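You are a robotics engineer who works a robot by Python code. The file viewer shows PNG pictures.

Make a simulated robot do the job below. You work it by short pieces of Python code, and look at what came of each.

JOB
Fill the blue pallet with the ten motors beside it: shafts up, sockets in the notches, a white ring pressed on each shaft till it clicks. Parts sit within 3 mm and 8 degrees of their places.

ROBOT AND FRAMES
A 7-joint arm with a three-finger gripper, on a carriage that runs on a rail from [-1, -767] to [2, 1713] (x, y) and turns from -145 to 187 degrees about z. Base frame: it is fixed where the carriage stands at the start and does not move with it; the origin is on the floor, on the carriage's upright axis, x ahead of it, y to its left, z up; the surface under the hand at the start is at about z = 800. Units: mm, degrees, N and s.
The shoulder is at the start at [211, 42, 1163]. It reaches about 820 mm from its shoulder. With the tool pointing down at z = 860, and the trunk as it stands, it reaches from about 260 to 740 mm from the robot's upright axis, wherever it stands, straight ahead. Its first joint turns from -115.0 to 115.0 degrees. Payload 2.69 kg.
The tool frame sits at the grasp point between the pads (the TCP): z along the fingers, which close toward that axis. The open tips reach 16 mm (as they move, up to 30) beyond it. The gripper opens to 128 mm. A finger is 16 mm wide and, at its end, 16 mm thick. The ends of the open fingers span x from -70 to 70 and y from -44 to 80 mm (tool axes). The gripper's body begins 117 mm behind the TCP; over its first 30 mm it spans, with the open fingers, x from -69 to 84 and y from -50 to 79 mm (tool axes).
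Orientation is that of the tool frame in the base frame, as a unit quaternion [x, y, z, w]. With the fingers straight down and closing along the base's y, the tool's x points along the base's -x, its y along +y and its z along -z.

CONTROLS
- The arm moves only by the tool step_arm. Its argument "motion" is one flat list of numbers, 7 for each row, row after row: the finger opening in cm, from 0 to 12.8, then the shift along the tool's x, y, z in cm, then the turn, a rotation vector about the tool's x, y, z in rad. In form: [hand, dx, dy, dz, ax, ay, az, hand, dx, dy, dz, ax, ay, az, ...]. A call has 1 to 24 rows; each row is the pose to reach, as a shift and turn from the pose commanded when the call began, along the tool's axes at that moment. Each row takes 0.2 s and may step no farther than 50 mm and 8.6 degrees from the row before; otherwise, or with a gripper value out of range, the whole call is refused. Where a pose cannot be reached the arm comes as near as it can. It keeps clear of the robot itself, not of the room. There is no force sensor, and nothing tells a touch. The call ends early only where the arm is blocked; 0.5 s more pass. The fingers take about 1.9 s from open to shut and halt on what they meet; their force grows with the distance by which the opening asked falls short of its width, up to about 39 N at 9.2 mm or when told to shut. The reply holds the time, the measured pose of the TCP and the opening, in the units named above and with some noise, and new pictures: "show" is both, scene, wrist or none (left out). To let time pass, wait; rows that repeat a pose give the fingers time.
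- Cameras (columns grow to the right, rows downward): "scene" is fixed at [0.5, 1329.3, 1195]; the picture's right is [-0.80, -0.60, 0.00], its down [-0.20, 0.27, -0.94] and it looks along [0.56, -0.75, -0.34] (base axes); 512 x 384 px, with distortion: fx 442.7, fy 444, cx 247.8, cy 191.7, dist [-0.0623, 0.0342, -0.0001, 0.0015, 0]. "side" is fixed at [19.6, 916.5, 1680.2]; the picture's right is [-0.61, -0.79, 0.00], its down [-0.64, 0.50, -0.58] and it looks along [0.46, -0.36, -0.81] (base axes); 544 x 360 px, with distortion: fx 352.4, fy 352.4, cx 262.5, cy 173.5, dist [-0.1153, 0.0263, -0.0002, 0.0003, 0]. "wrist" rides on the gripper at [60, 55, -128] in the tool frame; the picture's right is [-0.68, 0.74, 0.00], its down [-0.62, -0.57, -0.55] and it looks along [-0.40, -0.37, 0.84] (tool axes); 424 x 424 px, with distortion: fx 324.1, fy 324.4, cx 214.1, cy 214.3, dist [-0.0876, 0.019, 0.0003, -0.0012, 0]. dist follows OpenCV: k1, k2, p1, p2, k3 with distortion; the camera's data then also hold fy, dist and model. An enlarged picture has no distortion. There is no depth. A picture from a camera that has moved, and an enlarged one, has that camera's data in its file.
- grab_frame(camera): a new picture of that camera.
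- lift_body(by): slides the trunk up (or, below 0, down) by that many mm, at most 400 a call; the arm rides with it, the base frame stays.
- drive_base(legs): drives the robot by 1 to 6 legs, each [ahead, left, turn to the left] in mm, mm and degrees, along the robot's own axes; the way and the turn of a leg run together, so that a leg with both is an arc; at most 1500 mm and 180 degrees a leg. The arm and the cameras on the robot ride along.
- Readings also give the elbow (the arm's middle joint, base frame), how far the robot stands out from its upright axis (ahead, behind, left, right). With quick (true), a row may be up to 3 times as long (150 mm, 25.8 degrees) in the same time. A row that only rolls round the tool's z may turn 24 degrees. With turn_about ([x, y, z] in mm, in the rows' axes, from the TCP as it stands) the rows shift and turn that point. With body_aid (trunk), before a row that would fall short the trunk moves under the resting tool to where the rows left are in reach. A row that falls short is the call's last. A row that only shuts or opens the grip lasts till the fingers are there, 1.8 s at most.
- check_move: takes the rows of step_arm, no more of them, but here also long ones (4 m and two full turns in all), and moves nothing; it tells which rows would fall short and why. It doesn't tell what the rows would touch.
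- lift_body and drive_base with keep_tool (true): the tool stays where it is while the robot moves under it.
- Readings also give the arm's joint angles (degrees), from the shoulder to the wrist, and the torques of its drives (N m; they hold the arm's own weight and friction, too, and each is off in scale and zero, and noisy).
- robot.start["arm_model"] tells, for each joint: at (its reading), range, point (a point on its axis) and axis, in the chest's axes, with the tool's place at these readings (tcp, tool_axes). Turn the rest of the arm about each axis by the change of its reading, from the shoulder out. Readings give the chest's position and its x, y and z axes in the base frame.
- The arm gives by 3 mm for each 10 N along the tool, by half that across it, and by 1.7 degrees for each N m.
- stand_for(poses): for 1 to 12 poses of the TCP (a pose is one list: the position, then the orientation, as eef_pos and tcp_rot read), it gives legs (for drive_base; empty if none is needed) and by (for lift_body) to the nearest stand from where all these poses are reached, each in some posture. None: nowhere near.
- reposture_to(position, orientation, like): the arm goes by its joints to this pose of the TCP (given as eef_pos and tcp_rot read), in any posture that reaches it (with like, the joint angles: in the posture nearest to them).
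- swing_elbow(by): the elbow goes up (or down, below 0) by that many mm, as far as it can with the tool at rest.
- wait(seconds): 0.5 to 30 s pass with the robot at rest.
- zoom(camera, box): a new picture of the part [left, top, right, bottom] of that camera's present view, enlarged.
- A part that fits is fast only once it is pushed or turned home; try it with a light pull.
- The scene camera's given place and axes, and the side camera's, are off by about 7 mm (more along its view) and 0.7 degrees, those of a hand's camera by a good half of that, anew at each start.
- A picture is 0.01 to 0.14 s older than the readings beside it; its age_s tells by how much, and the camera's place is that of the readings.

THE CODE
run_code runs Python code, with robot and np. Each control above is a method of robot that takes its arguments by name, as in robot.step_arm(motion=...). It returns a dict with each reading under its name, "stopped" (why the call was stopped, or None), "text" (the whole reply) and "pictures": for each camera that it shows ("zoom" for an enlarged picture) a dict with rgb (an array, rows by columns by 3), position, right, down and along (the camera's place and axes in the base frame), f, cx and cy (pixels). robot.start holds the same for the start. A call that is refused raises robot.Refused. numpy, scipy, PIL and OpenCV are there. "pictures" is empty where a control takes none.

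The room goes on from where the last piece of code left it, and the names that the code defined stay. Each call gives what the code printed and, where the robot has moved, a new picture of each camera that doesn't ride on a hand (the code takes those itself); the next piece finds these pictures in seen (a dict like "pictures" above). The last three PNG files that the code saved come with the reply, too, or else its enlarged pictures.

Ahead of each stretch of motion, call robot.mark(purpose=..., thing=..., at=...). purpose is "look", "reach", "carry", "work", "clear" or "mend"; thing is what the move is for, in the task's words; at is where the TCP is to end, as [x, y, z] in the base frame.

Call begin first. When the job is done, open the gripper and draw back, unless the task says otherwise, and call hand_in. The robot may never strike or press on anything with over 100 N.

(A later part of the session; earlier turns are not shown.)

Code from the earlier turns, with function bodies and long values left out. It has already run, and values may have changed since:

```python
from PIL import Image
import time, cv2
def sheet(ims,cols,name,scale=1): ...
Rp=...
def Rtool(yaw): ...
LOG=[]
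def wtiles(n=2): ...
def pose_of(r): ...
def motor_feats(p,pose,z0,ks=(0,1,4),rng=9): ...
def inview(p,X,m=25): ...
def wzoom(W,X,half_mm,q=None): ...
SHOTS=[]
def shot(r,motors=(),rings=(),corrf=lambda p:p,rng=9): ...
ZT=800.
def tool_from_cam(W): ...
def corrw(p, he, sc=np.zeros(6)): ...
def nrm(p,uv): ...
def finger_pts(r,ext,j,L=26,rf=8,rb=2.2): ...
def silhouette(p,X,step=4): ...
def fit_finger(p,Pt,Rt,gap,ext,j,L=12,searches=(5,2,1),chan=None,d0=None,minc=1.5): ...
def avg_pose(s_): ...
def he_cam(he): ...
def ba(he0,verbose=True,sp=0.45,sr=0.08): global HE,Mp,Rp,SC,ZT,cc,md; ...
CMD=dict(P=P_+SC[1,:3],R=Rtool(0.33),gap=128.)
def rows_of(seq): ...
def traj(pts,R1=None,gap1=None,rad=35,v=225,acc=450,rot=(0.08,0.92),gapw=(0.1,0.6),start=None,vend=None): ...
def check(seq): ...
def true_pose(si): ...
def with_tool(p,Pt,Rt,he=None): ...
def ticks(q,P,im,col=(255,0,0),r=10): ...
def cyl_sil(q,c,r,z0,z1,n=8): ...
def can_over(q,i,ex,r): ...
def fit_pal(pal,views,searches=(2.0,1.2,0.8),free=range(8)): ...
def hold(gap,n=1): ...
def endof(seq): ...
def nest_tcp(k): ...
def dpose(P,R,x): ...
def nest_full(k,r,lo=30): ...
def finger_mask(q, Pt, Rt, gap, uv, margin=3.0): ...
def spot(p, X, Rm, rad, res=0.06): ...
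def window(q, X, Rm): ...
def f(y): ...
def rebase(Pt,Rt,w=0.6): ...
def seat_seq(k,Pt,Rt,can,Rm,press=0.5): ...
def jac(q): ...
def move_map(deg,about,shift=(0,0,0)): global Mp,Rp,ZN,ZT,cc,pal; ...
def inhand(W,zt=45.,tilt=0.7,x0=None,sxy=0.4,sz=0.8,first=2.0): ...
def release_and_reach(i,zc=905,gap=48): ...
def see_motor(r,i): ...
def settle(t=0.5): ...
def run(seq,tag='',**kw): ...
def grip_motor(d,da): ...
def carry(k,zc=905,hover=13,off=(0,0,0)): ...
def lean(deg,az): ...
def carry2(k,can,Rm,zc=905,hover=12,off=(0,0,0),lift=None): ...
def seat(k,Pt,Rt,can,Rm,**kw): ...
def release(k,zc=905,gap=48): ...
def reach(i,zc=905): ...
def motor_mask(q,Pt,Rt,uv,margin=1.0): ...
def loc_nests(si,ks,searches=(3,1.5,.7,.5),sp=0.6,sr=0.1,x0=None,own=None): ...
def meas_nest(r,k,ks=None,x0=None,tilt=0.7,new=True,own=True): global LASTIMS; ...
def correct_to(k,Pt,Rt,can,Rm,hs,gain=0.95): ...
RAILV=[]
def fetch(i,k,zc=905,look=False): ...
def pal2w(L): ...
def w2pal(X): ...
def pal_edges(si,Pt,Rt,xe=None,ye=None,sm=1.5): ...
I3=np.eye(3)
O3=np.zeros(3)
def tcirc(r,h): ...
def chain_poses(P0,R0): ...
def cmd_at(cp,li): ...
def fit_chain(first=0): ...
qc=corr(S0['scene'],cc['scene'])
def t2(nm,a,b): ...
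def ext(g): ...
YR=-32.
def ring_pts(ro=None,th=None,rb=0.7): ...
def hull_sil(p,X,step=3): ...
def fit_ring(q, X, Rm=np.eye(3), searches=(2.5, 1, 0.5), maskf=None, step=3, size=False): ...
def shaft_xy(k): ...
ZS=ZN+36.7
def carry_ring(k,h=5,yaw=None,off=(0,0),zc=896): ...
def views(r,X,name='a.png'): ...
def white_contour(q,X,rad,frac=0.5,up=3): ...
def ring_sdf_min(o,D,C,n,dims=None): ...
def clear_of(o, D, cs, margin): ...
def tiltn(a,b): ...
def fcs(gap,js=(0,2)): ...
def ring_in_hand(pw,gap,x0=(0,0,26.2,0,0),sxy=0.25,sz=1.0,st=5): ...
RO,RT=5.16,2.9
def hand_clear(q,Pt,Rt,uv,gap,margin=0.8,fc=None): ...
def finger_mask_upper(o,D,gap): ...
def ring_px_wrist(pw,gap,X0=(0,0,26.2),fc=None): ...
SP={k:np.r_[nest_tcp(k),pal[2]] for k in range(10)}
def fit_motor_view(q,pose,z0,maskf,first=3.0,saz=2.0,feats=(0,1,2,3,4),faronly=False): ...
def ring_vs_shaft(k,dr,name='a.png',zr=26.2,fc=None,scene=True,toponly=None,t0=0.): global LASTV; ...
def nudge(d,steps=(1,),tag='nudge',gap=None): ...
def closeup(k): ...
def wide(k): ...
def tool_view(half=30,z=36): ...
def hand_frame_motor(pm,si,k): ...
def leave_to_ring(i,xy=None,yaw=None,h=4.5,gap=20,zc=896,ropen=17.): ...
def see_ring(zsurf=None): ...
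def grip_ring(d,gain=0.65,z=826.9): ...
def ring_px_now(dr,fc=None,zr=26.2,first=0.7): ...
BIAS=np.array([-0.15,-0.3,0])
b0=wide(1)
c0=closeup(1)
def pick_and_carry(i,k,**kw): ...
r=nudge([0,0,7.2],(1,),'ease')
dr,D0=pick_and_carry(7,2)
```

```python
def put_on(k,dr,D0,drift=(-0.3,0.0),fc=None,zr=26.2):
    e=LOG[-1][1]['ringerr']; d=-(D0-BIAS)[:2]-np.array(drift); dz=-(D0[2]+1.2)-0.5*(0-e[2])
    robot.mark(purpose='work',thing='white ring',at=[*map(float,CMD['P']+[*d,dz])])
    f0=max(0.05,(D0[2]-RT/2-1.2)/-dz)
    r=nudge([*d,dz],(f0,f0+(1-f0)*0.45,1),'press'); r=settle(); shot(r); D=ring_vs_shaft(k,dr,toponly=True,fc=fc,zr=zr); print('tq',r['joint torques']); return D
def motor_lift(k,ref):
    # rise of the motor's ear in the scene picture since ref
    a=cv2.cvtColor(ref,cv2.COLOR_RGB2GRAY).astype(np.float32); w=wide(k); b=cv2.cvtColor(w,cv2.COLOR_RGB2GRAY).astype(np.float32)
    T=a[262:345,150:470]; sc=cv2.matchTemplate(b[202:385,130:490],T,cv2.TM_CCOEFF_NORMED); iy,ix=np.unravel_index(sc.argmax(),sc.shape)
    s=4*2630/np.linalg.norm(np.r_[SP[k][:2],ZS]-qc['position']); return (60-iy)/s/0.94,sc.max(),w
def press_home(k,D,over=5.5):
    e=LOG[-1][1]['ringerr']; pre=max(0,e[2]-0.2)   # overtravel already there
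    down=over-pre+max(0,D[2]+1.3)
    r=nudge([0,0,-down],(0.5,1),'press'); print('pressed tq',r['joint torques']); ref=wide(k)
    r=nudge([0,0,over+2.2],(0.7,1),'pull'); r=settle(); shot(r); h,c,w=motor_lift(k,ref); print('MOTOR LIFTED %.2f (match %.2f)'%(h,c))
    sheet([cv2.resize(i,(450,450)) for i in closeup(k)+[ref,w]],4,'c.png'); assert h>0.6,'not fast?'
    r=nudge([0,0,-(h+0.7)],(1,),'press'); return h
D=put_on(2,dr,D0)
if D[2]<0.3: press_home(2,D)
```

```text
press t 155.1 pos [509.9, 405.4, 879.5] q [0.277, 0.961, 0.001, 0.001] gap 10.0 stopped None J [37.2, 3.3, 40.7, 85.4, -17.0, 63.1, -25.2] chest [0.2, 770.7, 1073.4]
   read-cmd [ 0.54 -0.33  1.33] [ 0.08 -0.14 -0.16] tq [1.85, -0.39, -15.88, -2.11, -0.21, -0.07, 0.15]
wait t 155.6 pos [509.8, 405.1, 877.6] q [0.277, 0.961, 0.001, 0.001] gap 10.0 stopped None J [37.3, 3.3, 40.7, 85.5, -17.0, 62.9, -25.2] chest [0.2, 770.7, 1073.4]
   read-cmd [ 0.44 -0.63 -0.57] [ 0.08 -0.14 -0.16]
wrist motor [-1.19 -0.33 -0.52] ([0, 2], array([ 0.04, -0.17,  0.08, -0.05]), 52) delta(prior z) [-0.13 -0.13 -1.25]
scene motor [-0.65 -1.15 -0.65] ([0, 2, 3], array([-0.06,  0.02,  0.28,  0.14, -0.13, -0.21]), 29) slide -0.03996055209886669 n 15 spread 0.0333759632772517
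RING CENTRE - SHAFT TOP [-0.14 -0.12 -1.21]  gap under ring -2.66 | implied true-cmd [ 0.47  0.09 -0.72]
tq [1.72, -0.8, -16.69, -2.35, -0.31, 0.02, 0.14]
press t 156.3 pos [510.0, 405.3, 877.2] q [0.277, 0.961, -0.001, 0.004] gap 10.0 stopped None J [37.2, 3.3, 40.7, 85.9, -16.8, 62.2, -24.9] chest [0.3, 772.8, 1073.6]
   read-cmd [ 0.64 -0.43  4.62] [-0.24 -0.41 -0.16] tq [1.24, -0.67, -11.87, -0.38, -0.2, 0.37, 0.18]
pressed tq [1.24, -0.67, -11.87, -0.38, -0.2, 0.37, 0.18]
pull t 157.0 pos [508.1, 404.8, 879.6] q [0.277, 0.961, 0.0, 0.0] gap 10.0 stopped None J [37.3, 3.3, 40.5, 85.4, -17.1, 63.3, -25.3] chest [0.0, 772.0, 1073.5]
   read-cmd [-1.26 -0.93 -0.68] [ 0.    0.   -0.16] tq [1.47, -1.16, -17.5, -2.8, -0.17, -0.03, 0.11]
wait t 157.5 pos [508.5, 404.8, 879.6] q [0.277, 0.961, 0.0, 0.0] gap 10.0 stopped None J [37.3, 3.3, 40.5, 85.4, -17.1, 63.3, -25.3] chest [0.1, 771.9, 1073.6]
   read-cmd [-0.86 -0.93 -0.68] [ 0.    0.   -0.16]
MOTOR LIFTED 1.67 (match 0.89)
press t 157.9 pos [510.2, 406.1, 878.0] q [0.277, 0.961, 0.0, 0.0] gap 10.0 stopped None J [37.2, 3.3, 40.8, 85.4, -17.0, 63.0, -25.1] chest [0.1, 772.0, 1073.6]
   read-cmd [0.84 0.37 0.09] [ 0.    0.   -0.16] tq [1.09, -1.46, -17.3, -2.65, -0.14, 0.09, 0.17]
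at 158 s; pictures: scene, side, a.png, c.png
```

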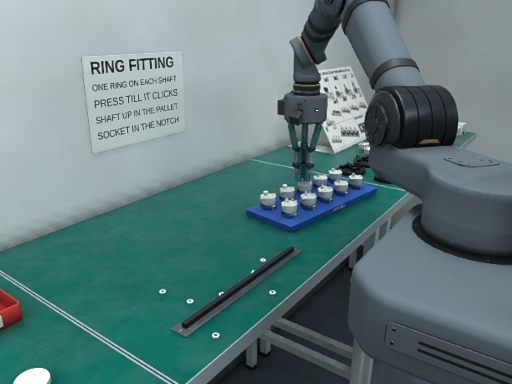

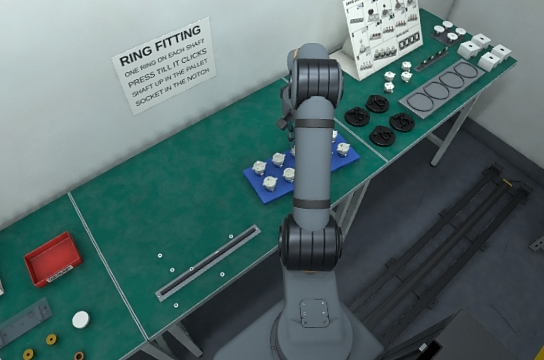

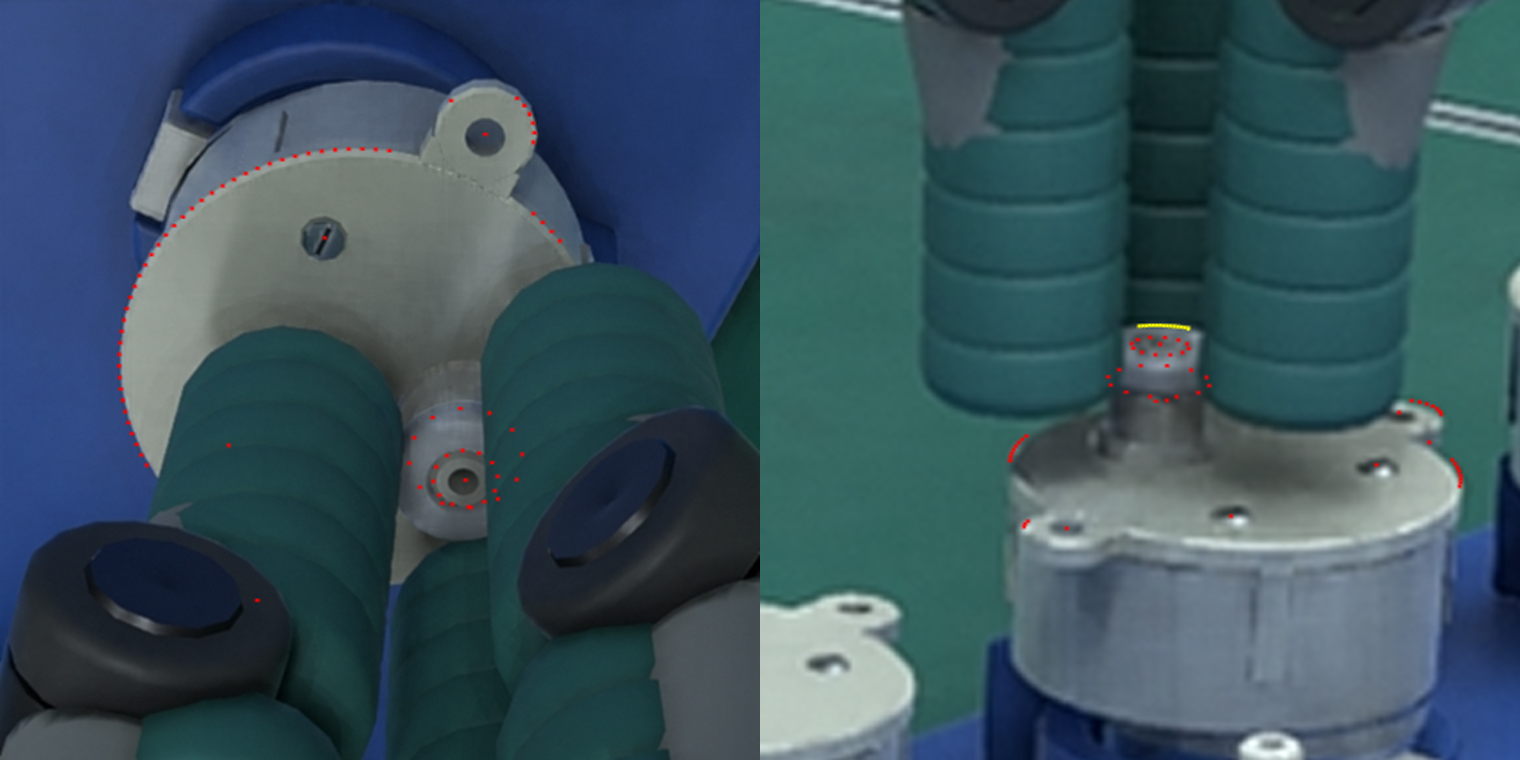

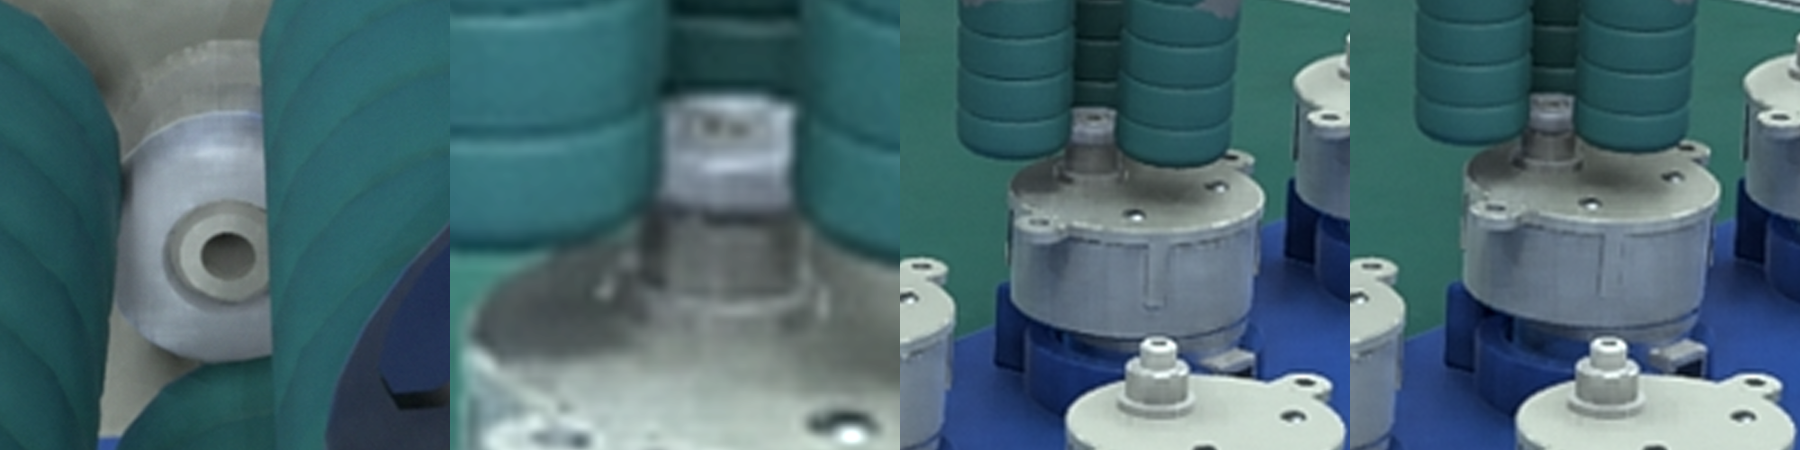

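```python
def grip_ring(d,gain=0.65,z=827.1,g1=15.5):
    xy_=CMD['P'][:2]+gain*d
    r=run([(np.r_[xy_,829.8],CMD['R'],g1),(np.r_[xy_,z],CMD['R'],g1),(np.r_[xy_,z],CMD['R'],4.)],'grip ring'); W,_=shot(r)
    assert 9<r['finger_gap']<11,'no ring'
    p=wzoom(W,[0,0,26],16,with_tool(W,O3,I3)); return ring_px_wrist(p,r['finger_gap'])
def pick_and_carry(i,k,**kw):
    r=leave_to_ring(i,**kw); shot(r); d,im=see_ring(); assert np.linalg.norm(d)<4
    dr,im2=grip_ring(d); r=carry_ring(k,h=3.2); shot(r); dr,im3=ring_px_now(dr); sheet([im,im2,im3],3,'b.png')
    return dr,ring_vs_shaft(k,dr)
dr,D0=pick_and_carry(0,3); assert np.linalg.norm(D0[:2])<3.5
D=put_on(3,dr,D0)
if D[2]<0.3: press_home(3,D)
```

```text
open t 158.7 pos [510.2, 406.2, 878.0] q [0.277, 0.961, 0.0, 0.0] gap 19.9 stopped None J [37.2, 3.3, 40.8, 85.4, -17.1, 63.0, -25.1] chest [0.1, 771.9, 1073.6]
   read-cmd [0.84 0.47 0.09] [ 0.    0.   -0.16] tq [1.37, -1.24, -17.46, -2.75, -0.11, -0.02, 0.1]
around r0 t 162.3 pos [475.9, 910.8, 833.2] q [0.277, 0.961, 0.0, 0.0] gap 19.9 stopped None J [-15.7, -4.0, 26.2, 130.8, -6.9, 26.7, 45.5] chest [0.2, 772.0, 1073.6]
   read-cmd [-0.16 -1.01  0.31] [ 0.    0.   -0.16] tq [1.58, -1.33, -12.56, -1.16, -0.05, -0.16, 0.1]
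ring offset [0.58 0.12] res 0.017485512672995775 88
grip ring t 163.8 pos [476.5, 912.2, 829.6] q [0.278, 0.961, 0.001, 0.0] gap 9.9 stopped None J [-15.6, -3.9, 27.4, 130.8, -6.5, 25.2, 45.7] chest [0.1, 771.9, 1073.6]
   read-cmd [0.06 0.31 2.5 ] [ 0.11 -0.03 -0.27] tq [1.35, -1.27, -12.37, -1.27, -0.14, -0.06, 0.12]
ring wrist [ 0.07 -0.35 -0.01] 0.012764028678222525 53 at z=26.2: [ 0.24  0.32 26.2 ]
over s3 t 167.7 pos [499.4, 339.0, 884.3] q [0.278, 0.961, 0.001, -0.001] gap 9.9 stopped None J [41.6, 4.5, 47.9, 69.3, -20.7, 74.1, -34.3] chest [0.1, 772.0, 1073.6]
   read-cmd [-0.24 -2.24  0.85] [ 0.14  0.08 -0.27] tq [1.0, -0.83, -19.13, -2.85, -0.04, -0.09, 0.17]
wait t 168.2 pos [499.7, 339.1, 884.5] q [0.278, 0.961, 0.001, 0.0] gap 9.9 stopped None J [41.5, 4.5, 47.7, 69.5, -20.6, 73.9, -34.2] chest [0.1, 771.9, 1073.6]
   read-cmd [ 0.06 -2.14  1.05] [ 0.11 -0.03 -0.27]
ring now: shift [ 0.15 -0.08] n [26, 27] res 0.028370700458910394
wrist motor [-0.89  0.16 -0.11] ([0, 2], array([ 0.02, -0.13,  0.07, -0.08]), 59) delta(prior z) [-0.36 -1.06  5.4 ]
scene motor [-0.35  0.52  0.09] ([0, 1, 2, 3, 4], array([-0.04, -0.01, -0.06, -0.05, -0.04,  0.23,  0.26,  0.05, -0.01, -0.02]), 60) slide 1.0940738772958856 n 26 spread 0.14784379900286598
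RING CENTRE - SHAFT TOP [-0.22 -1.58  4.44]  gap under ring 2.99 | implied true-cmd [-0.35 -2.11 -0.36]
press t 169.2 pos [500.5, 341.3, 878.4] q [0.276, 0.961, 0.0, 0.001] gap 9.9 stopped None J [41.3, 4.7, 48.1, 70.4, -20.1, 72.4, -33.5] chest [-0.1, 772.0, 1073.6]
   read-cmd [ 0.49 -1.22  0.77] [-0.03 -0.11 -0.05] tq [1.14, -1.46, -18.28, -2.65, -0.05, 0.04, 0.13]
wait t 169.7 pos [500.6, 341.3, 878.4] q [0.276, 0.961, -0.001, 0.001] gap 9.9 stopped None J [41.3, 4.7, 48.0, 70.4, -20.2, 72.4, -33.5] chest [-0.1, 772.0, 1073.6]
   read-cmd [ 0.59 -1.22  0.77] [-0.14 -0.08 -0.05]
wrist motor [0.15 0.7  0.23] ([0, 2], array([ 0.02, -0.14,  0.08, -0.09]), 55) delta(prior z) [-0.11  0.31 -0.53]
scene motor [0.   0.63 0.62] ([0, 2, 3], array([ 0.  , -0.04, -0.09,  0.19,  0.27,  0.01]), 45) slide 0.7376932891080766 n 15 spread 0.027499247947834312
RING CENTRE - SHAFT TOP [-0.02 -0.04 -1.17]  gap under ring -2.62 | implied true-cmd [-0.5  -1.79 -0.15]
tq [1.2, -1.53, -17.99, -2.56, -0.01, 0.09, 0.12]
press t 170.3 pos [500.6, 341.4, 878.2] q [0.276, 0.961, -0.003, 0.002] gap 9.9 stopped None J [41.2, 4.7, 48.1, 70.6, -20.0, 71.8, -33.3] chest [-1.1, 772.3, 1072.9]
   read-cmd [ 0.59 -1.12  6.2 ] [-0.39 -0.13 -0.05] tq [0.21, -1.66, -12.3, -0.97, 0.21, -0.3, 0.17]
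pressed tq [0.21, -1.66, -12.3, -0.97, 0.21, -0.3, 0.17]
pull t 171.1 pos [500.8, 341.5, 881.1] q [0.277, 0.961, -0.001, 0.0] gap 9.9 stopped None J [41.2, 4.6, 47.9, 70.4, -20.3, 72.6, -33.5] chest [0.5, 772.0, 1073.3]
   read-cmd [ 0.79 -1.02  1.4 ] [-0.11  0.03 -0.16] tq [1.18, -1.4, -19.44, -2.98, 0.01, -0.08, 0.1]
wait t 171.6 pos [500.7, 341.4, 881.2] q [0.277, 0.961, 0.0, 0.001] gap 9.9 stopped None J [41.2, 4.7, 47.9, 70.4, -20.2, 72.6, -33.5] chest [0.6, 772.0, 1073.4]
   read-cmd [ 0.69 -1.12  1.5 ] [-0.03 -0.11 -0.16]
MOTOR LIFTED 0.93 (match 0.93)
press t 172.1 pos [500.3, 342.3, 879.1] q [0.277, 0.961, -0.001, 0.0] gap 9.9 stopped None J [41.2, 4.7, 48.0, 70.4, -20.2, 72.4, -33.5] chest [0.6, 772.0, 1073.4]
   read-cmd [ 0.29 -0.22  1.03] [-0.11  0.03 -0.16] tq [0.98, -1.37, -19.19, -2.88, 0.01, -0.06, 0.15]
at 172 s; pictures: scene, side, b.png, a.png, c.png
```

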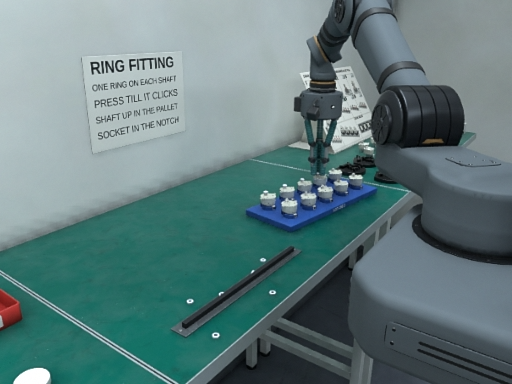

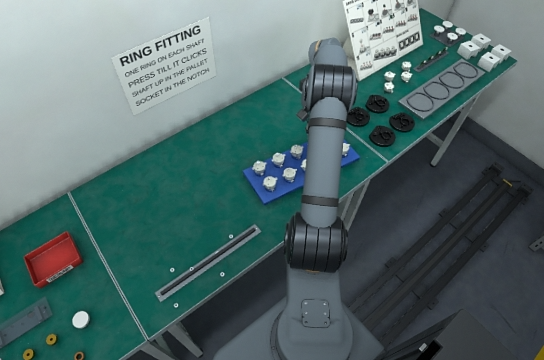

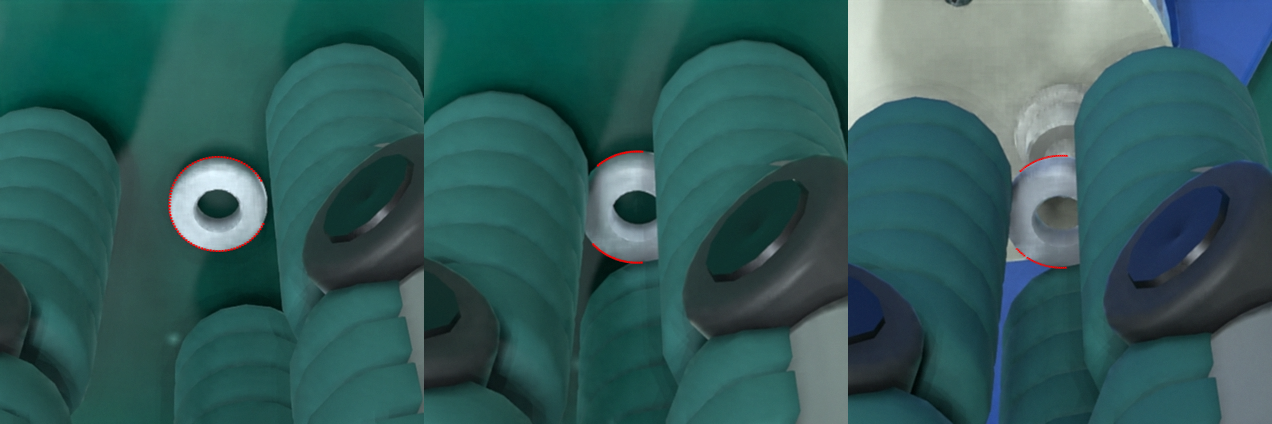

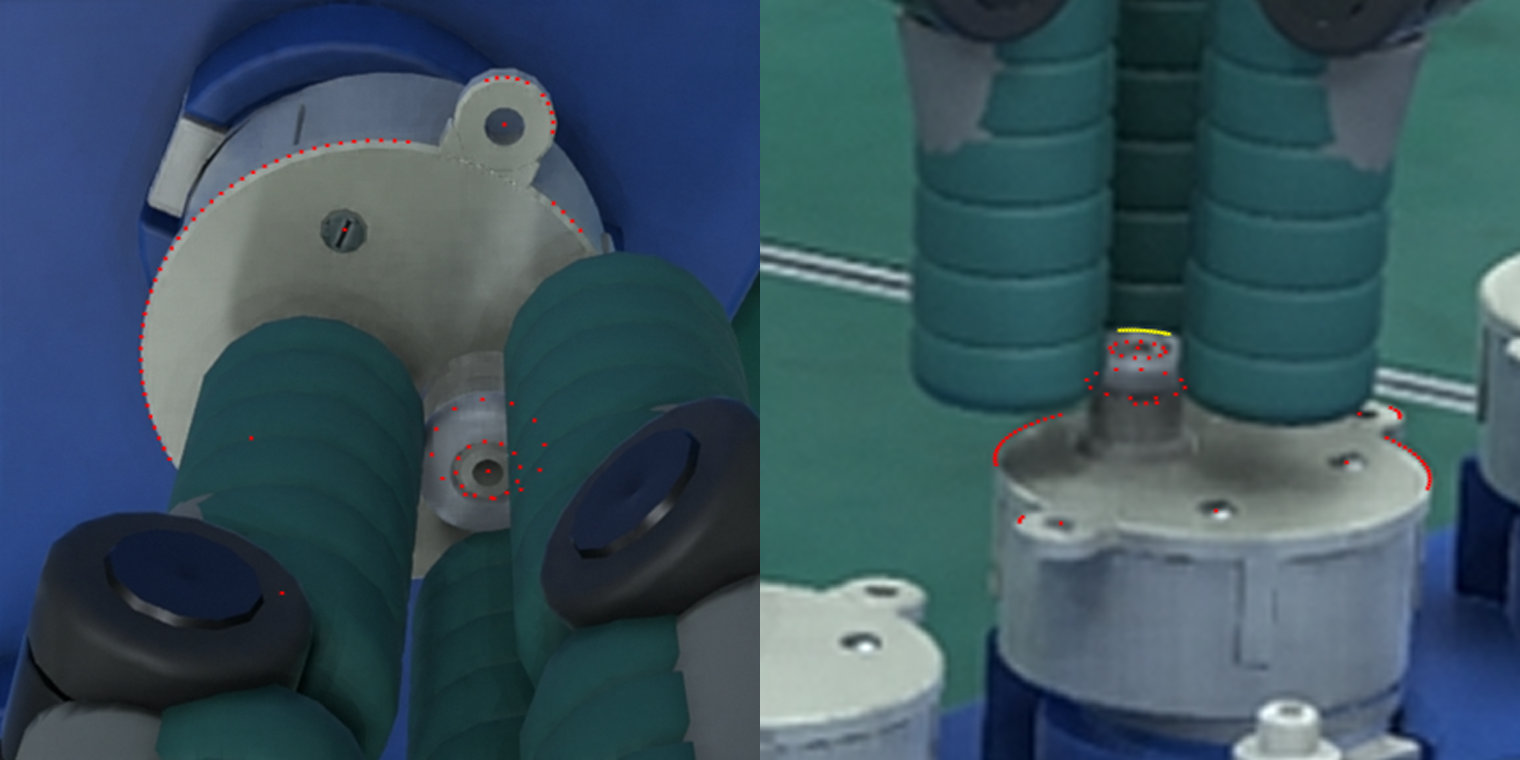

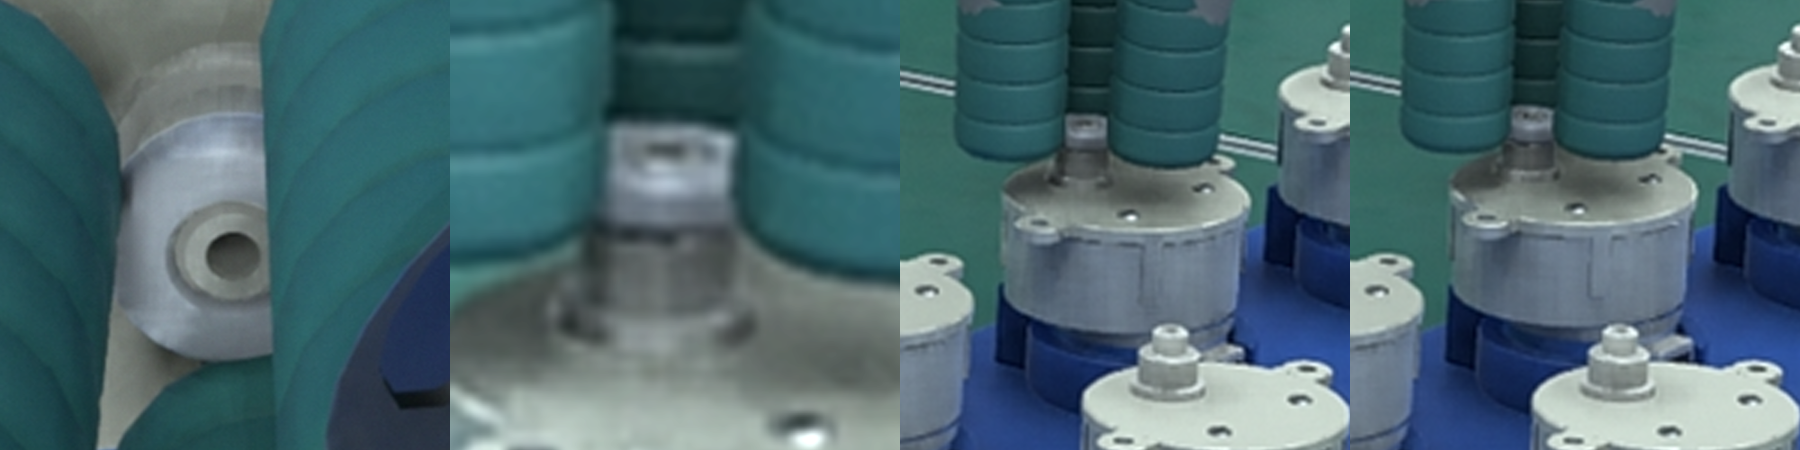

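```python
dr,D0=pick_and_carry(1,4,xy=Rp[1]+[0.6,0],gap=19,h=5); assert np.linalg.norm(D0[:2])<3.5
D=put_on(4,dr,D0)
if D[2]<0.3: press_home(4,D)
```

```text
open t 172.7 pos [500.4, 342.4, 879.1] q [0.277, 0.961, -0.001, 0.0] gap 19.1 stopped None J [41.2, 4.7, 48.0, 70.4, -20.2, 72.4, -33.5] chest [0.6, 772.0, 1073.4]
   read-cmd [ 0.39 -0.12  1.03] [-0.11  0.03 -0.16] tq [1.38, -1.28, -18.68, -3.1, -0.1, -0.02, 0.08]
around r1 t 176.5 pos [423.0, 906.9, 832.9] q [0.277, 0.961, -0.002, 0.0] gap 19.1 stopped None J [-18.9, -1.9, 20.8, 143.8, -4.7, 17.9, 49.0] chest [0.6, 772.0, 1073.3]
   read-cmd [ 1.57  1.22 -0.49] [-0.22  0.06 -0.16] tq [1.45, -1.85, -10.64, -0.72, -0.06, -0.17, 0.06]
ring offset [-1.75 -0.75] res 0.016121239940262266 102
grip ring t 178.0 pos [420.9, 905.6, 828.5] q [0.277, 0.961, -0.001, 0.0] gap 10.2 stopped None J [-18.7, -1.8, 21.8, 144.8, -3.8, 15.4, 49.0] chest [0.5, 772.1, 1073.2]
   read-cmd [0.61 0.41 1.4 ] [-0.11  0.03 -0.16] tq [1.28, -1.42, -10.66, -0.64, -0.11, 0.04, 0.08]
ring wrist [-0.08 -0.47 -0.  ] 0.013241305572001476 56 at z=26.2: [ 0.45  0.31 26.2 ]
over s4 t 182.1 pos [490.6, 275.6, 884.7] q [0.277, 0.961, -0.001, -0.001] gap 10.2 stopped None J [48.0, 2.0, 60.1, 43.6, -27.1, 91.2, -44.6] chest [0.6, 772.0, 1073.2]
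   read-cmd [ 1.32 -0.45  1.25] [-0.08  0.14 -0.16] tq [1.11, -0.84, -20.84, -2.91, -0.06, -0.08, 0.18]
wait t 182.6 pos [491.1, 275.6, 885.2] q [0.277, 0.961, -0.001, 0.0] gap 10.2 stopped None J [48.0, 2.0, 60.0, 43.7, -27.0, 91.1, -44.5] chest [0.6, 772.0, 1073.2]
   read-cmd [ 1.82 -0.45  1.75] [-0.11  0.03 -0.16]
ring now: shift [-0.18 -0.02] n [27, 26] res 0.02266608958422205
wrist motor [ 0.35 -0.75 -0.28] ([0, 2], array([ 0.  , -0.1 ,  0.09, -0.12]), 60) delta(prior z) [0.48 0.16 6.63]
scene motor [-0.41 -0.24  0.27] ([0, 1, 2, 3, 4], array([-0.09, -0.02,  0.07, -0.1 ,  0.04,  0.07, -0.05,  0.05, -0.05,  0.01]), 65) slide 0.9269535180547824 n 28 spread 0.07738730593977254
RING CENTRE - SHAFT TOP [ 0.59 -0.28  5.82]  gap under ring 4.37 | implied true-cmd [ 0.97 -0.72  1.02]
press t 183.6 pos [490.0, 275.7, 877.7] q [0.277, 0.961, -0.001, 0.0] gap 10.2 stopped None J [47.7, 2.3, 60.0, 45.4, -26.1, 88.9, -43.7] chest [0.6, 772.1, 1073.2]
   read-cmd [ 1.15 -0.33  0.75] [-0.11  0.03 -0.16] tq [1.82, -1.84, -20.44, -3.03, -0.19, 0.03, 0.08]
wait t 184.1 pos [490.0, 275.7, 877.7] q [0.277, 0.961, -0.001, 0.0] gap 10.2 stopped None J [47.8, 2.3, 60.0, 45.3, -26.1, 89.0, -43.7] chest [0.6, 772.1, 1073.2]
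   read-cmd [ 1.15 -0.33  0.75] [-0.11  0.03 -0.16]
wrist motor [ 0.    0.75 -0.21] ([0, 2], array([ 0.02, -0.13,  0.1 , -0.17]), 55) delta(prior z) [-0.08  0.09 -0.77]
scene motor [ 0.38  0.14 -0.19] ([0, 2, 3], array([ 0.01, -0.11,  0.31,  0.13, -0.08,  0.18]), 38) slide 0.4236561747817154 n 15 spread 0.04361224443793401
RING CENTRE - SHAFT TOP [-0.03 -0.11 -1.14]  gap under ring -2.59 | implied true-cmd [ 0.79 -0.53  0.57]
tq [1.41, -1.1, -20.55, -3.11, -0.19, -0.08, 0.12]
press t 184.6 pos [489.9, 275.6, 877.5] q [0.276, 0.961, -0.001, 0.002] gap 10.2 stopped None J [47.7, 2.4, 59.9, 45.9, -25.7, 88.0, -43.4] chest [1.2, 773.2, 1072.8]
   read-cmd [ 1.05 -0.43  5.84] [-0.17 -0.19 -0.05] tq [1.56, 0.11, -14.2, -1.03, -0.38, -0.28, 0.17]
pressed tq [1.56, 0.11, -14.2, -1.03, -0.38, -0.28, 0.17]
pull t 185.4 pos [487.5, 276.7, 879.8] q [0.278, 0.961, 0.0, 0.0] gap 10.2 stopped None J [47.8, 2.4, 59.4, 46.1, -26.1, 88.8, -43.7] chest [-0.2, 774.0, 1071.9]
   read-cmd [-1.35  0.67  0.44] [ 0.    0.   -0.27] tq [0.85, -1.06, -20.68, -3.19, -0.11, -0.04, 0.15]
wait t 186.0 pos [488.0, 276.6, 879.9] q [0.278, 0.961, 0.0, 0.0] gap 10.2 stopped None J [47.7, 2.4, 59.5, 46.0, -26.1, 88.8, -43.7] chest [-0.0, 773.8, 1072.0]
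   read-cmd [-0.85  0.57  0.54] [ 0.    0.   -0.27]
MOTOR LIFTED 1.34 (match 0.96)
press t 186.4 pos [490.1, 276.2, 878.5] q [0.278, 0.961, 0.0, 0.0] gap 10.2 stopped None J [47.7, 2.5, 59.6, 46.2, -25.9, 88.3, -43.5] chest [-0.0, 773.8, 1072.1]
   read-cmd [1.25 0.17 1.18] [ 0.    0.   -0.27] tq [1.23, -0.91, -20.79, -2.96, -0.16, 0.07, 0.14]
at 186 s; pictures: scene, side, b.png, a.png, c.png
```

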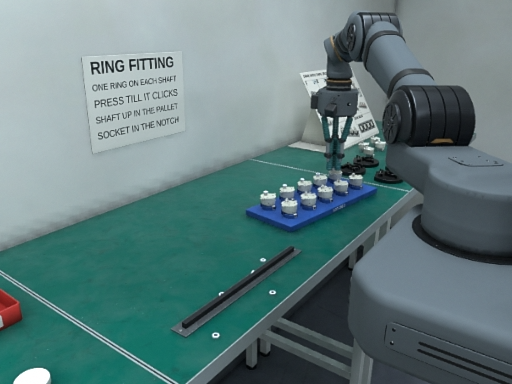

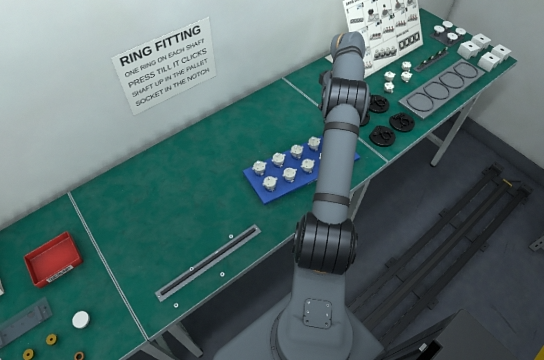

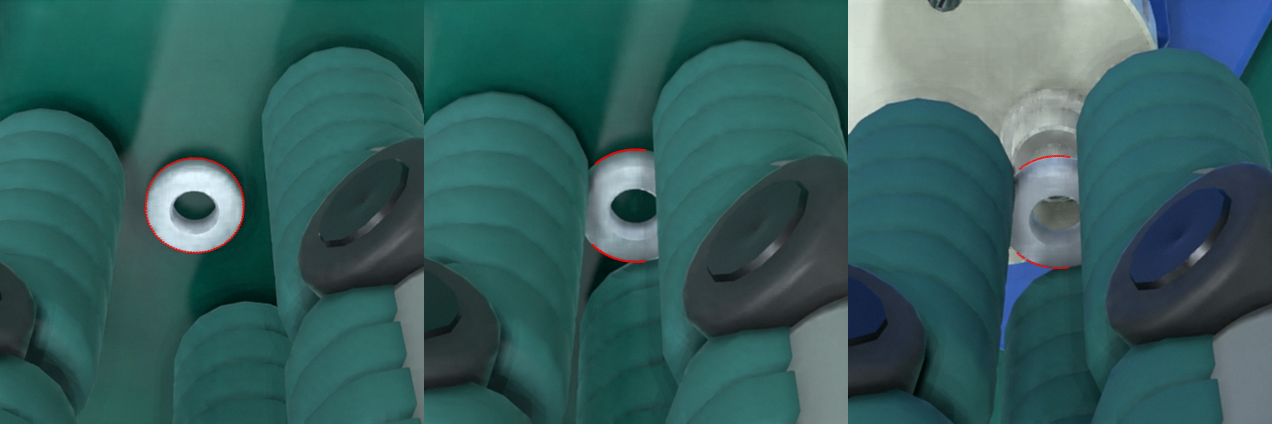

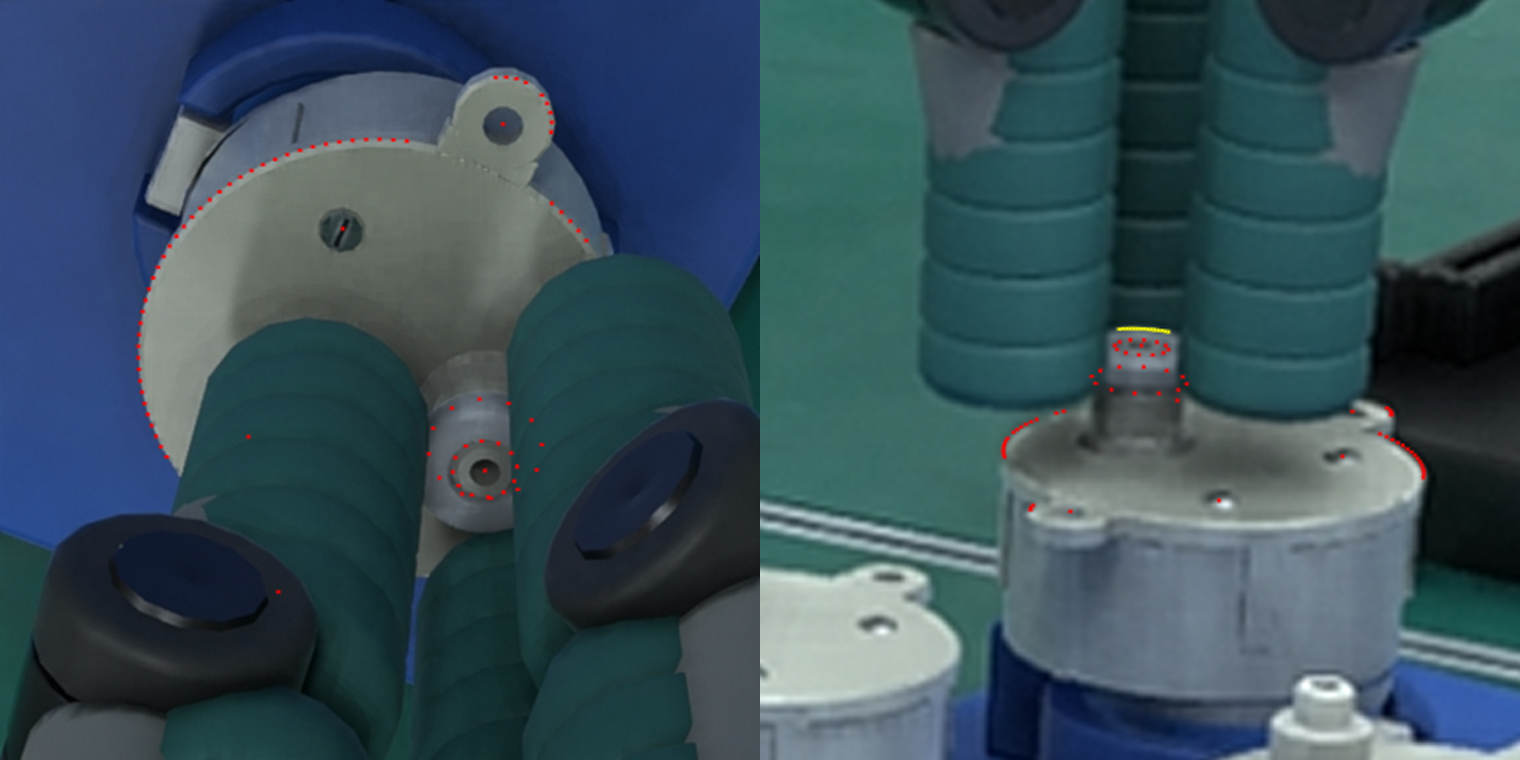

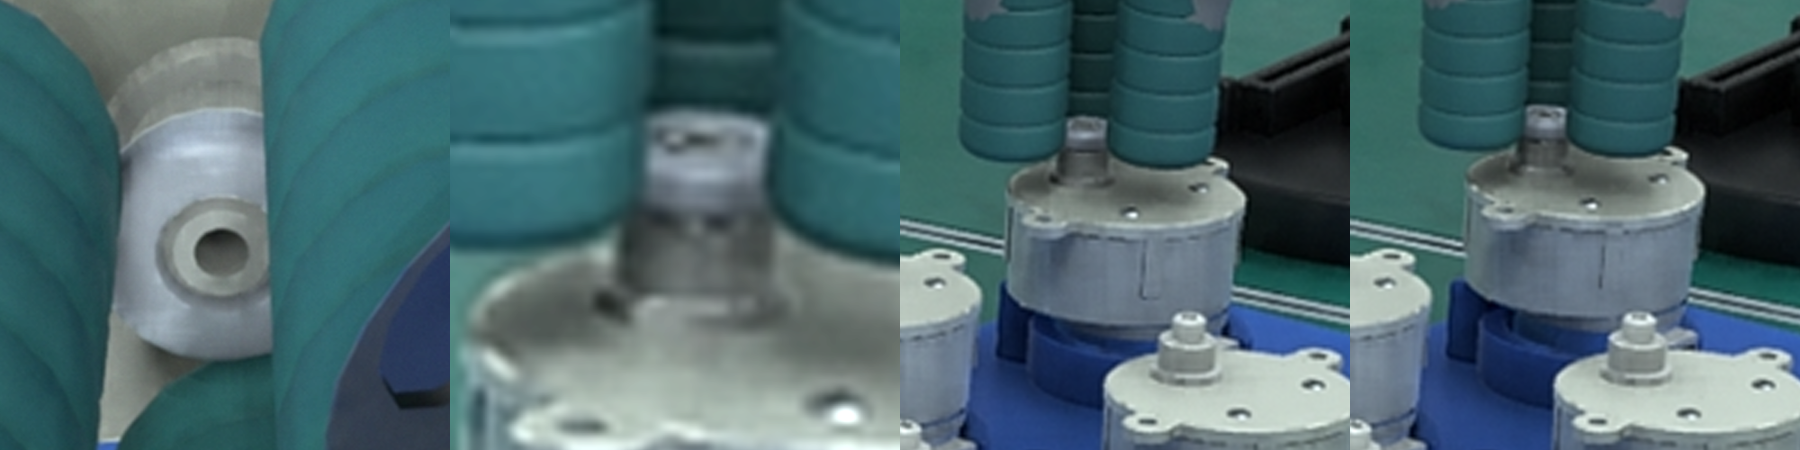

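```python
for i in (6,5):
    tgt=np.r_[Rp[i],ZT+4.5+28.7]
    seq=traj([[*CMD['P'][:2],896],[*tgt[:2],890],tgt],Rtool(YR),20,rad=14,rot=(0.22,0.85)); print(len(seq))
    print(robot.check_move(motion=rows_of(seq+[(tgt-[0,0,7],Rtool(YR),20)]))['text'])
```

```text
17
every row is in reach
20
every row is in reach
at 186 s; pictures: scene, side
```

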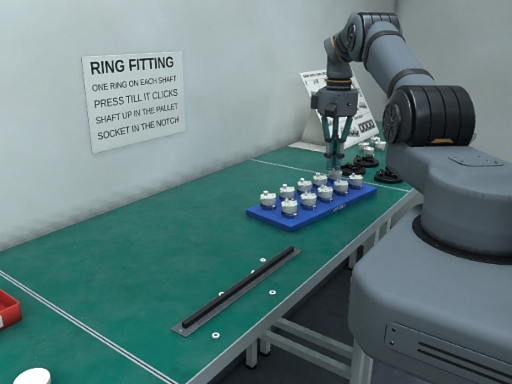

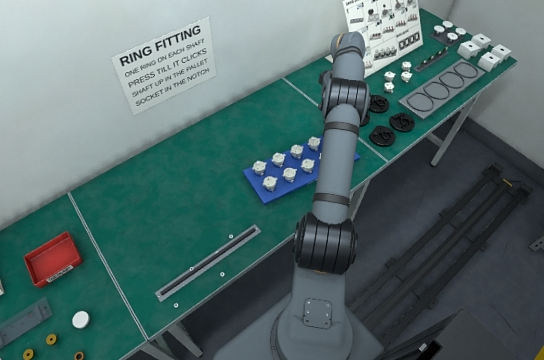

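```python
r=leave_to_ring(6,h=5.5); shot(r); d,im=see_ring(); Image.fromarray(im).save('b.png'); Image.fromarray(SHOTS[-1]['W']['rgb']).resize((848,848)).save('w.png'); RAILV.append((len(SHOTS)-1,wtiles(3)))
```

```text
open t 187.2 pos [490.0, 276.3, 878.5] q [0.278, 0.961, 0.0, 0.0] gap 20.1 stopped None J [47.7, 2.5, 59.5, 46.3, -25.9, 88.3, -43.5] chest [-0.0, 773.8, 1072.0]
   read-cmd [1.15 0.27 1.18] [ 0.    0.   -0.27] tq [1.38, -1.47, -20.83, -3.3, -0.13, -0.02, 0.11]
around r6 t 191.8 pos [331.1, 808.6, 835.7] q [0.278, 0.961, 0.0, 0.0] gap 20.1 stopped None J [-61.1, 89.1, 19.7, 146.1, -4.2, 16.5, 0.4] chest [0.8, 772.0, 1073.4]
   read-cmd [-0.13  0.32  1.81] [ 0.    0.   -0.27] tq [0.83, -1.63, -9.4, -0.78, -0.07, -0.14, 0.17]
ring offset [0.47 0.04] res 0.017220384506369767 91
at 192 s; pictures: scene, side, b.png, w.png
```

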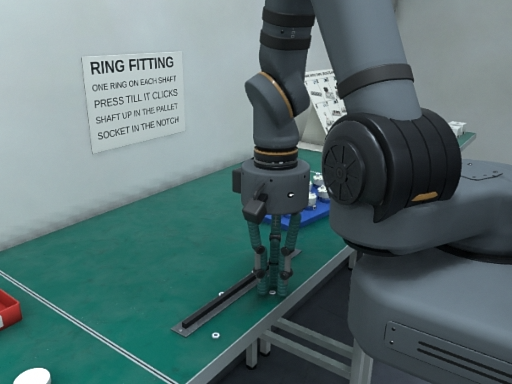

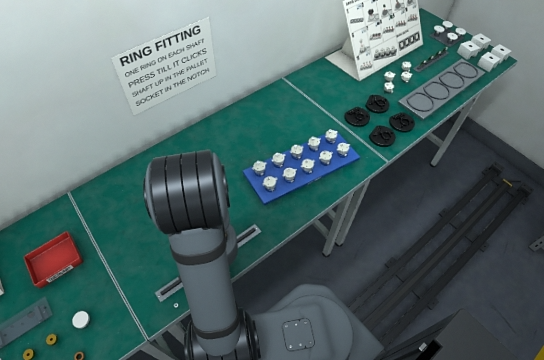

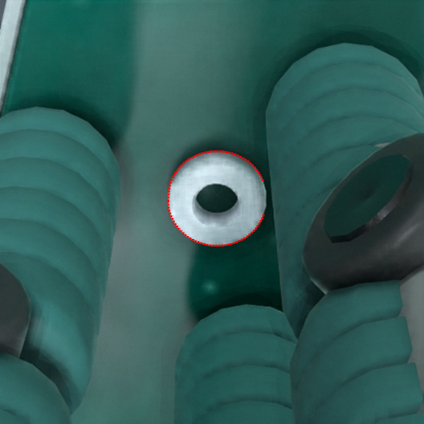

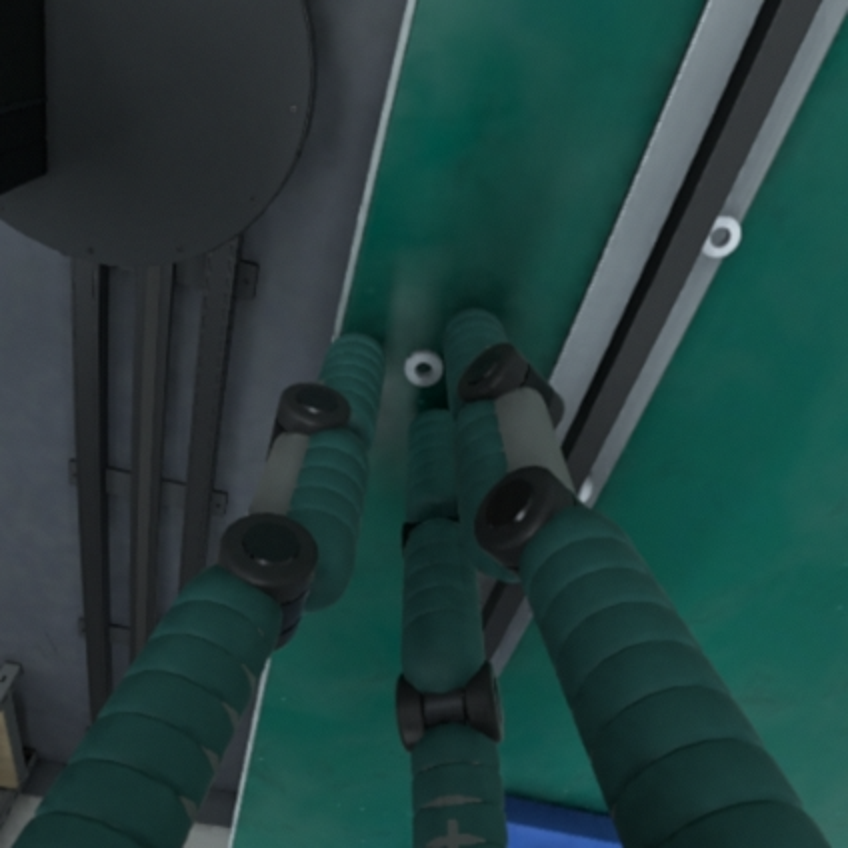

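```python
dr,im2=grip_ring(d,z=826.7); r=carry_ring(9,h=3.2); shot(r); dr,im3=ring_px_now(dr); sheet([im,im2,im3],3,'b.png'); D0=ring_vs_shaft(9,dr)
assert np.linalg.norm(D0[:2])<3.5
D=put_on(9,dr,D0)
if D[2]<0.3: press_home(9,D)
```

```text
grip ring t 193.3 pos [331.3, 809.0, 827.5] q [0.279, 0.96, 0.0, 0.0] gap 10.1 stopped None J [-66.5, 94.3, 22.5, 142.7, -4.4, 17.1, 0.5] chest [0.3, 771.1, 1071.8]
   read-cmd [-0.24  0.69  0.8 ] [ 0.    0.   -0.41] tq [1.26, -1.46, -10.67, -0.52, -0.18, -0.09, 0.17]
ring wrist [-0.05  0.05 -0.01] 0.02193099291722275 54 at z=26.2: [-0.   -0.07 26.2 ]
over s9 t 196.9 pos [426.1, 285.1, 884.4] q [0.278, 0.961, 0.0, -0.001] gap 10.1 stopped None J [17.7, 46.5, 56.2, 51.2, -25.2, 86.5, -56.9] chest [1.7, 771.3, 1071.1]
   read-cmd [-0.   -0.99  0.95] [ 0.03  0.11 -0.27] tq [1.37, -0.79, -20.77, -3.04, -0.06, -0.06, 0.16]
wait t 197.4 pos [426.2, 285.1, 884.5] q [0.278, 0.961, 0.0, 0.0] gap 10.1 stopped None J [17.5, 46.8, 56.1, 51.4, -25.1, 86.2, -56.8] chest [1.7, 771.1, 1071.1]
   read-cmd [ 0.1  -0.99  1.05] [ 0.    0.   -0.27]
ring now: shift [ 0.1  -0.05] n [26, 26] res 0.02833257576981715
wrist motor [-0.52 -0.9  -0.86] ([0, 2], array([ 0.03, -0.13,  0.08, -0.07]), 55) delta(prior z) [-0.63 -0.22  5.62]
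numpy/_core/_methods.py:222: RuntimeWarning: Degrees of freedom <= 0 for slice
  ret = _var(a, axis=axis, dtype=dtype, out=out, ddof=ddof,
numpy/_core/_methods.py:180: RuntimeWarning: invalid value encountered in divide
  arrmean = um.true_divide(arrmean, div, out=arrmean,
numpy/_core/_methods.py:214: RuntimeWarning: invalid value encountered in scalar divide
  ret = ret.dtype.type(ret / rcount)
scene motor [ 0.    0.   -0.86] ([], array([], dtype=float64), 0) slide 0.0 n 0 spread nan
RING CENTRE - SHAFT TOP [-0.63 -0.22  5.62]  gap under ring 4.17 | implied true-cmd [-0.7  -0.22  0.82]
press t 198.3 pos [426.4, 284.3, 878.1] q [0.279, 0.96, 0.0, 0.0] gap 10.1 stopped None J [17.2, 47.1, 56.8, 51.4, -24.7, 85.2, -56.4] chest [1.6, 771.3, 1071.2]
   read-cmd [-0.48 -1.71  1.05] [ 0.    0.   -0.41] tq [1.18, -1.95, -18.72, -2.96, -0.07, -0.02, 0.17]
wait t 198.8 pos [427.7, 284.2, 878.8] q [0.278, 0.961, 0.0, 0.0] gap 10.1 stopped None J [17.2, 47.1, 56.9, 51.4, -24.7, 85.1, -56.3] chest [1.6, 771.2, 1071.1]
   read-cmd [ 0.82 -1.81  1.75] [ 0.    0.   -0.27]
wrist motor [ 0.76 -1.09 -1.62] ([0, 2], array([ 0.02, -0.1 ,  0.06, -0.09]), 54) delta(prior z) [ 0.    0.   -1.02]
scene motor [ 0.    0.   -1.62] ([], array([], dtype=float64), 0) slide 0.0 n 0 spread nan
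RING CENTRE - SHAFT TOP [ 0.    0.   -1.02]  gap under ring -2.47 | implied true-cmd [-0.83  0.07  0.59]
tq [1.15, -1.69, -19.82, -3.09, -0.02, 0.0, 0.12]
press t 199.4 pos [427.5, 284.1, 878.6] q [0.278, 0.961, -0.001, 0.001] gap 10.1 stopped None J [17.0, 47.3, 57.0, 51.5, -24.5, 84.7, -56.2] chest [-1.1, 772.4, 1071.2]
   read-cmd [ 0.62 -1.91  6.95] [-0.14 -0.08 -0.27] tq [0.95, -0.83, -14.71, -1.4, 0.0, -0.32, 0.19]
pressed tq [0.95, -0.83, -14.71, -1.4, 0.0, -0.32, 0.19]
pull t 200.2 pos [427.5, 284.5, 879.6] q [0.278, 0.961, 0.001, 0.0] gap 10.1 stopped None J [17.3, 46.9, 56.6, 51.6, -24.8, 85.3, -56.4] chest [0.3, 771.9, 1070.4]
   read-cmd [ 0.62 -1.51  0.25] [ 0.11 -0.03 -0.27] tq [1.27, -1.14, -20.43, -3.22, -0.1, -0.06, 0.11]
wait t 200.7 pos [427.5, 284.2, 879.4] q [0.278, 0.961, 0.001, 0.0] gap 10.1 stopped None J [17.3, 46.9, 56.6, 51.5, -24.7, 85.3, -56.4] chest [0.4, 771.8, 1070.5]
   read-cmd [ 0.62 -1.81  0.05] [ 0.11 -0.03 -0.27]
MOTOR LIFTED 0.12 (match 0.99)
Traceback (most recent call last):
  File "code77", line 4, in <module>
    if D[2]<0.3: press_home(9,D)
                 ~~~~~~~~~~^^^^^
  File "code72", line 16, in press_home
    sheet([cv2.resize(i,(450,450)) for i in closeup(k)+[ref,w]],4,'c.png'); assert h>0.6,'not fast?'
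                                                                                   ^^^^^
AssertionError: not fast?
at 201 s; pictures: scene, side, b.png, a.png, c.png
```

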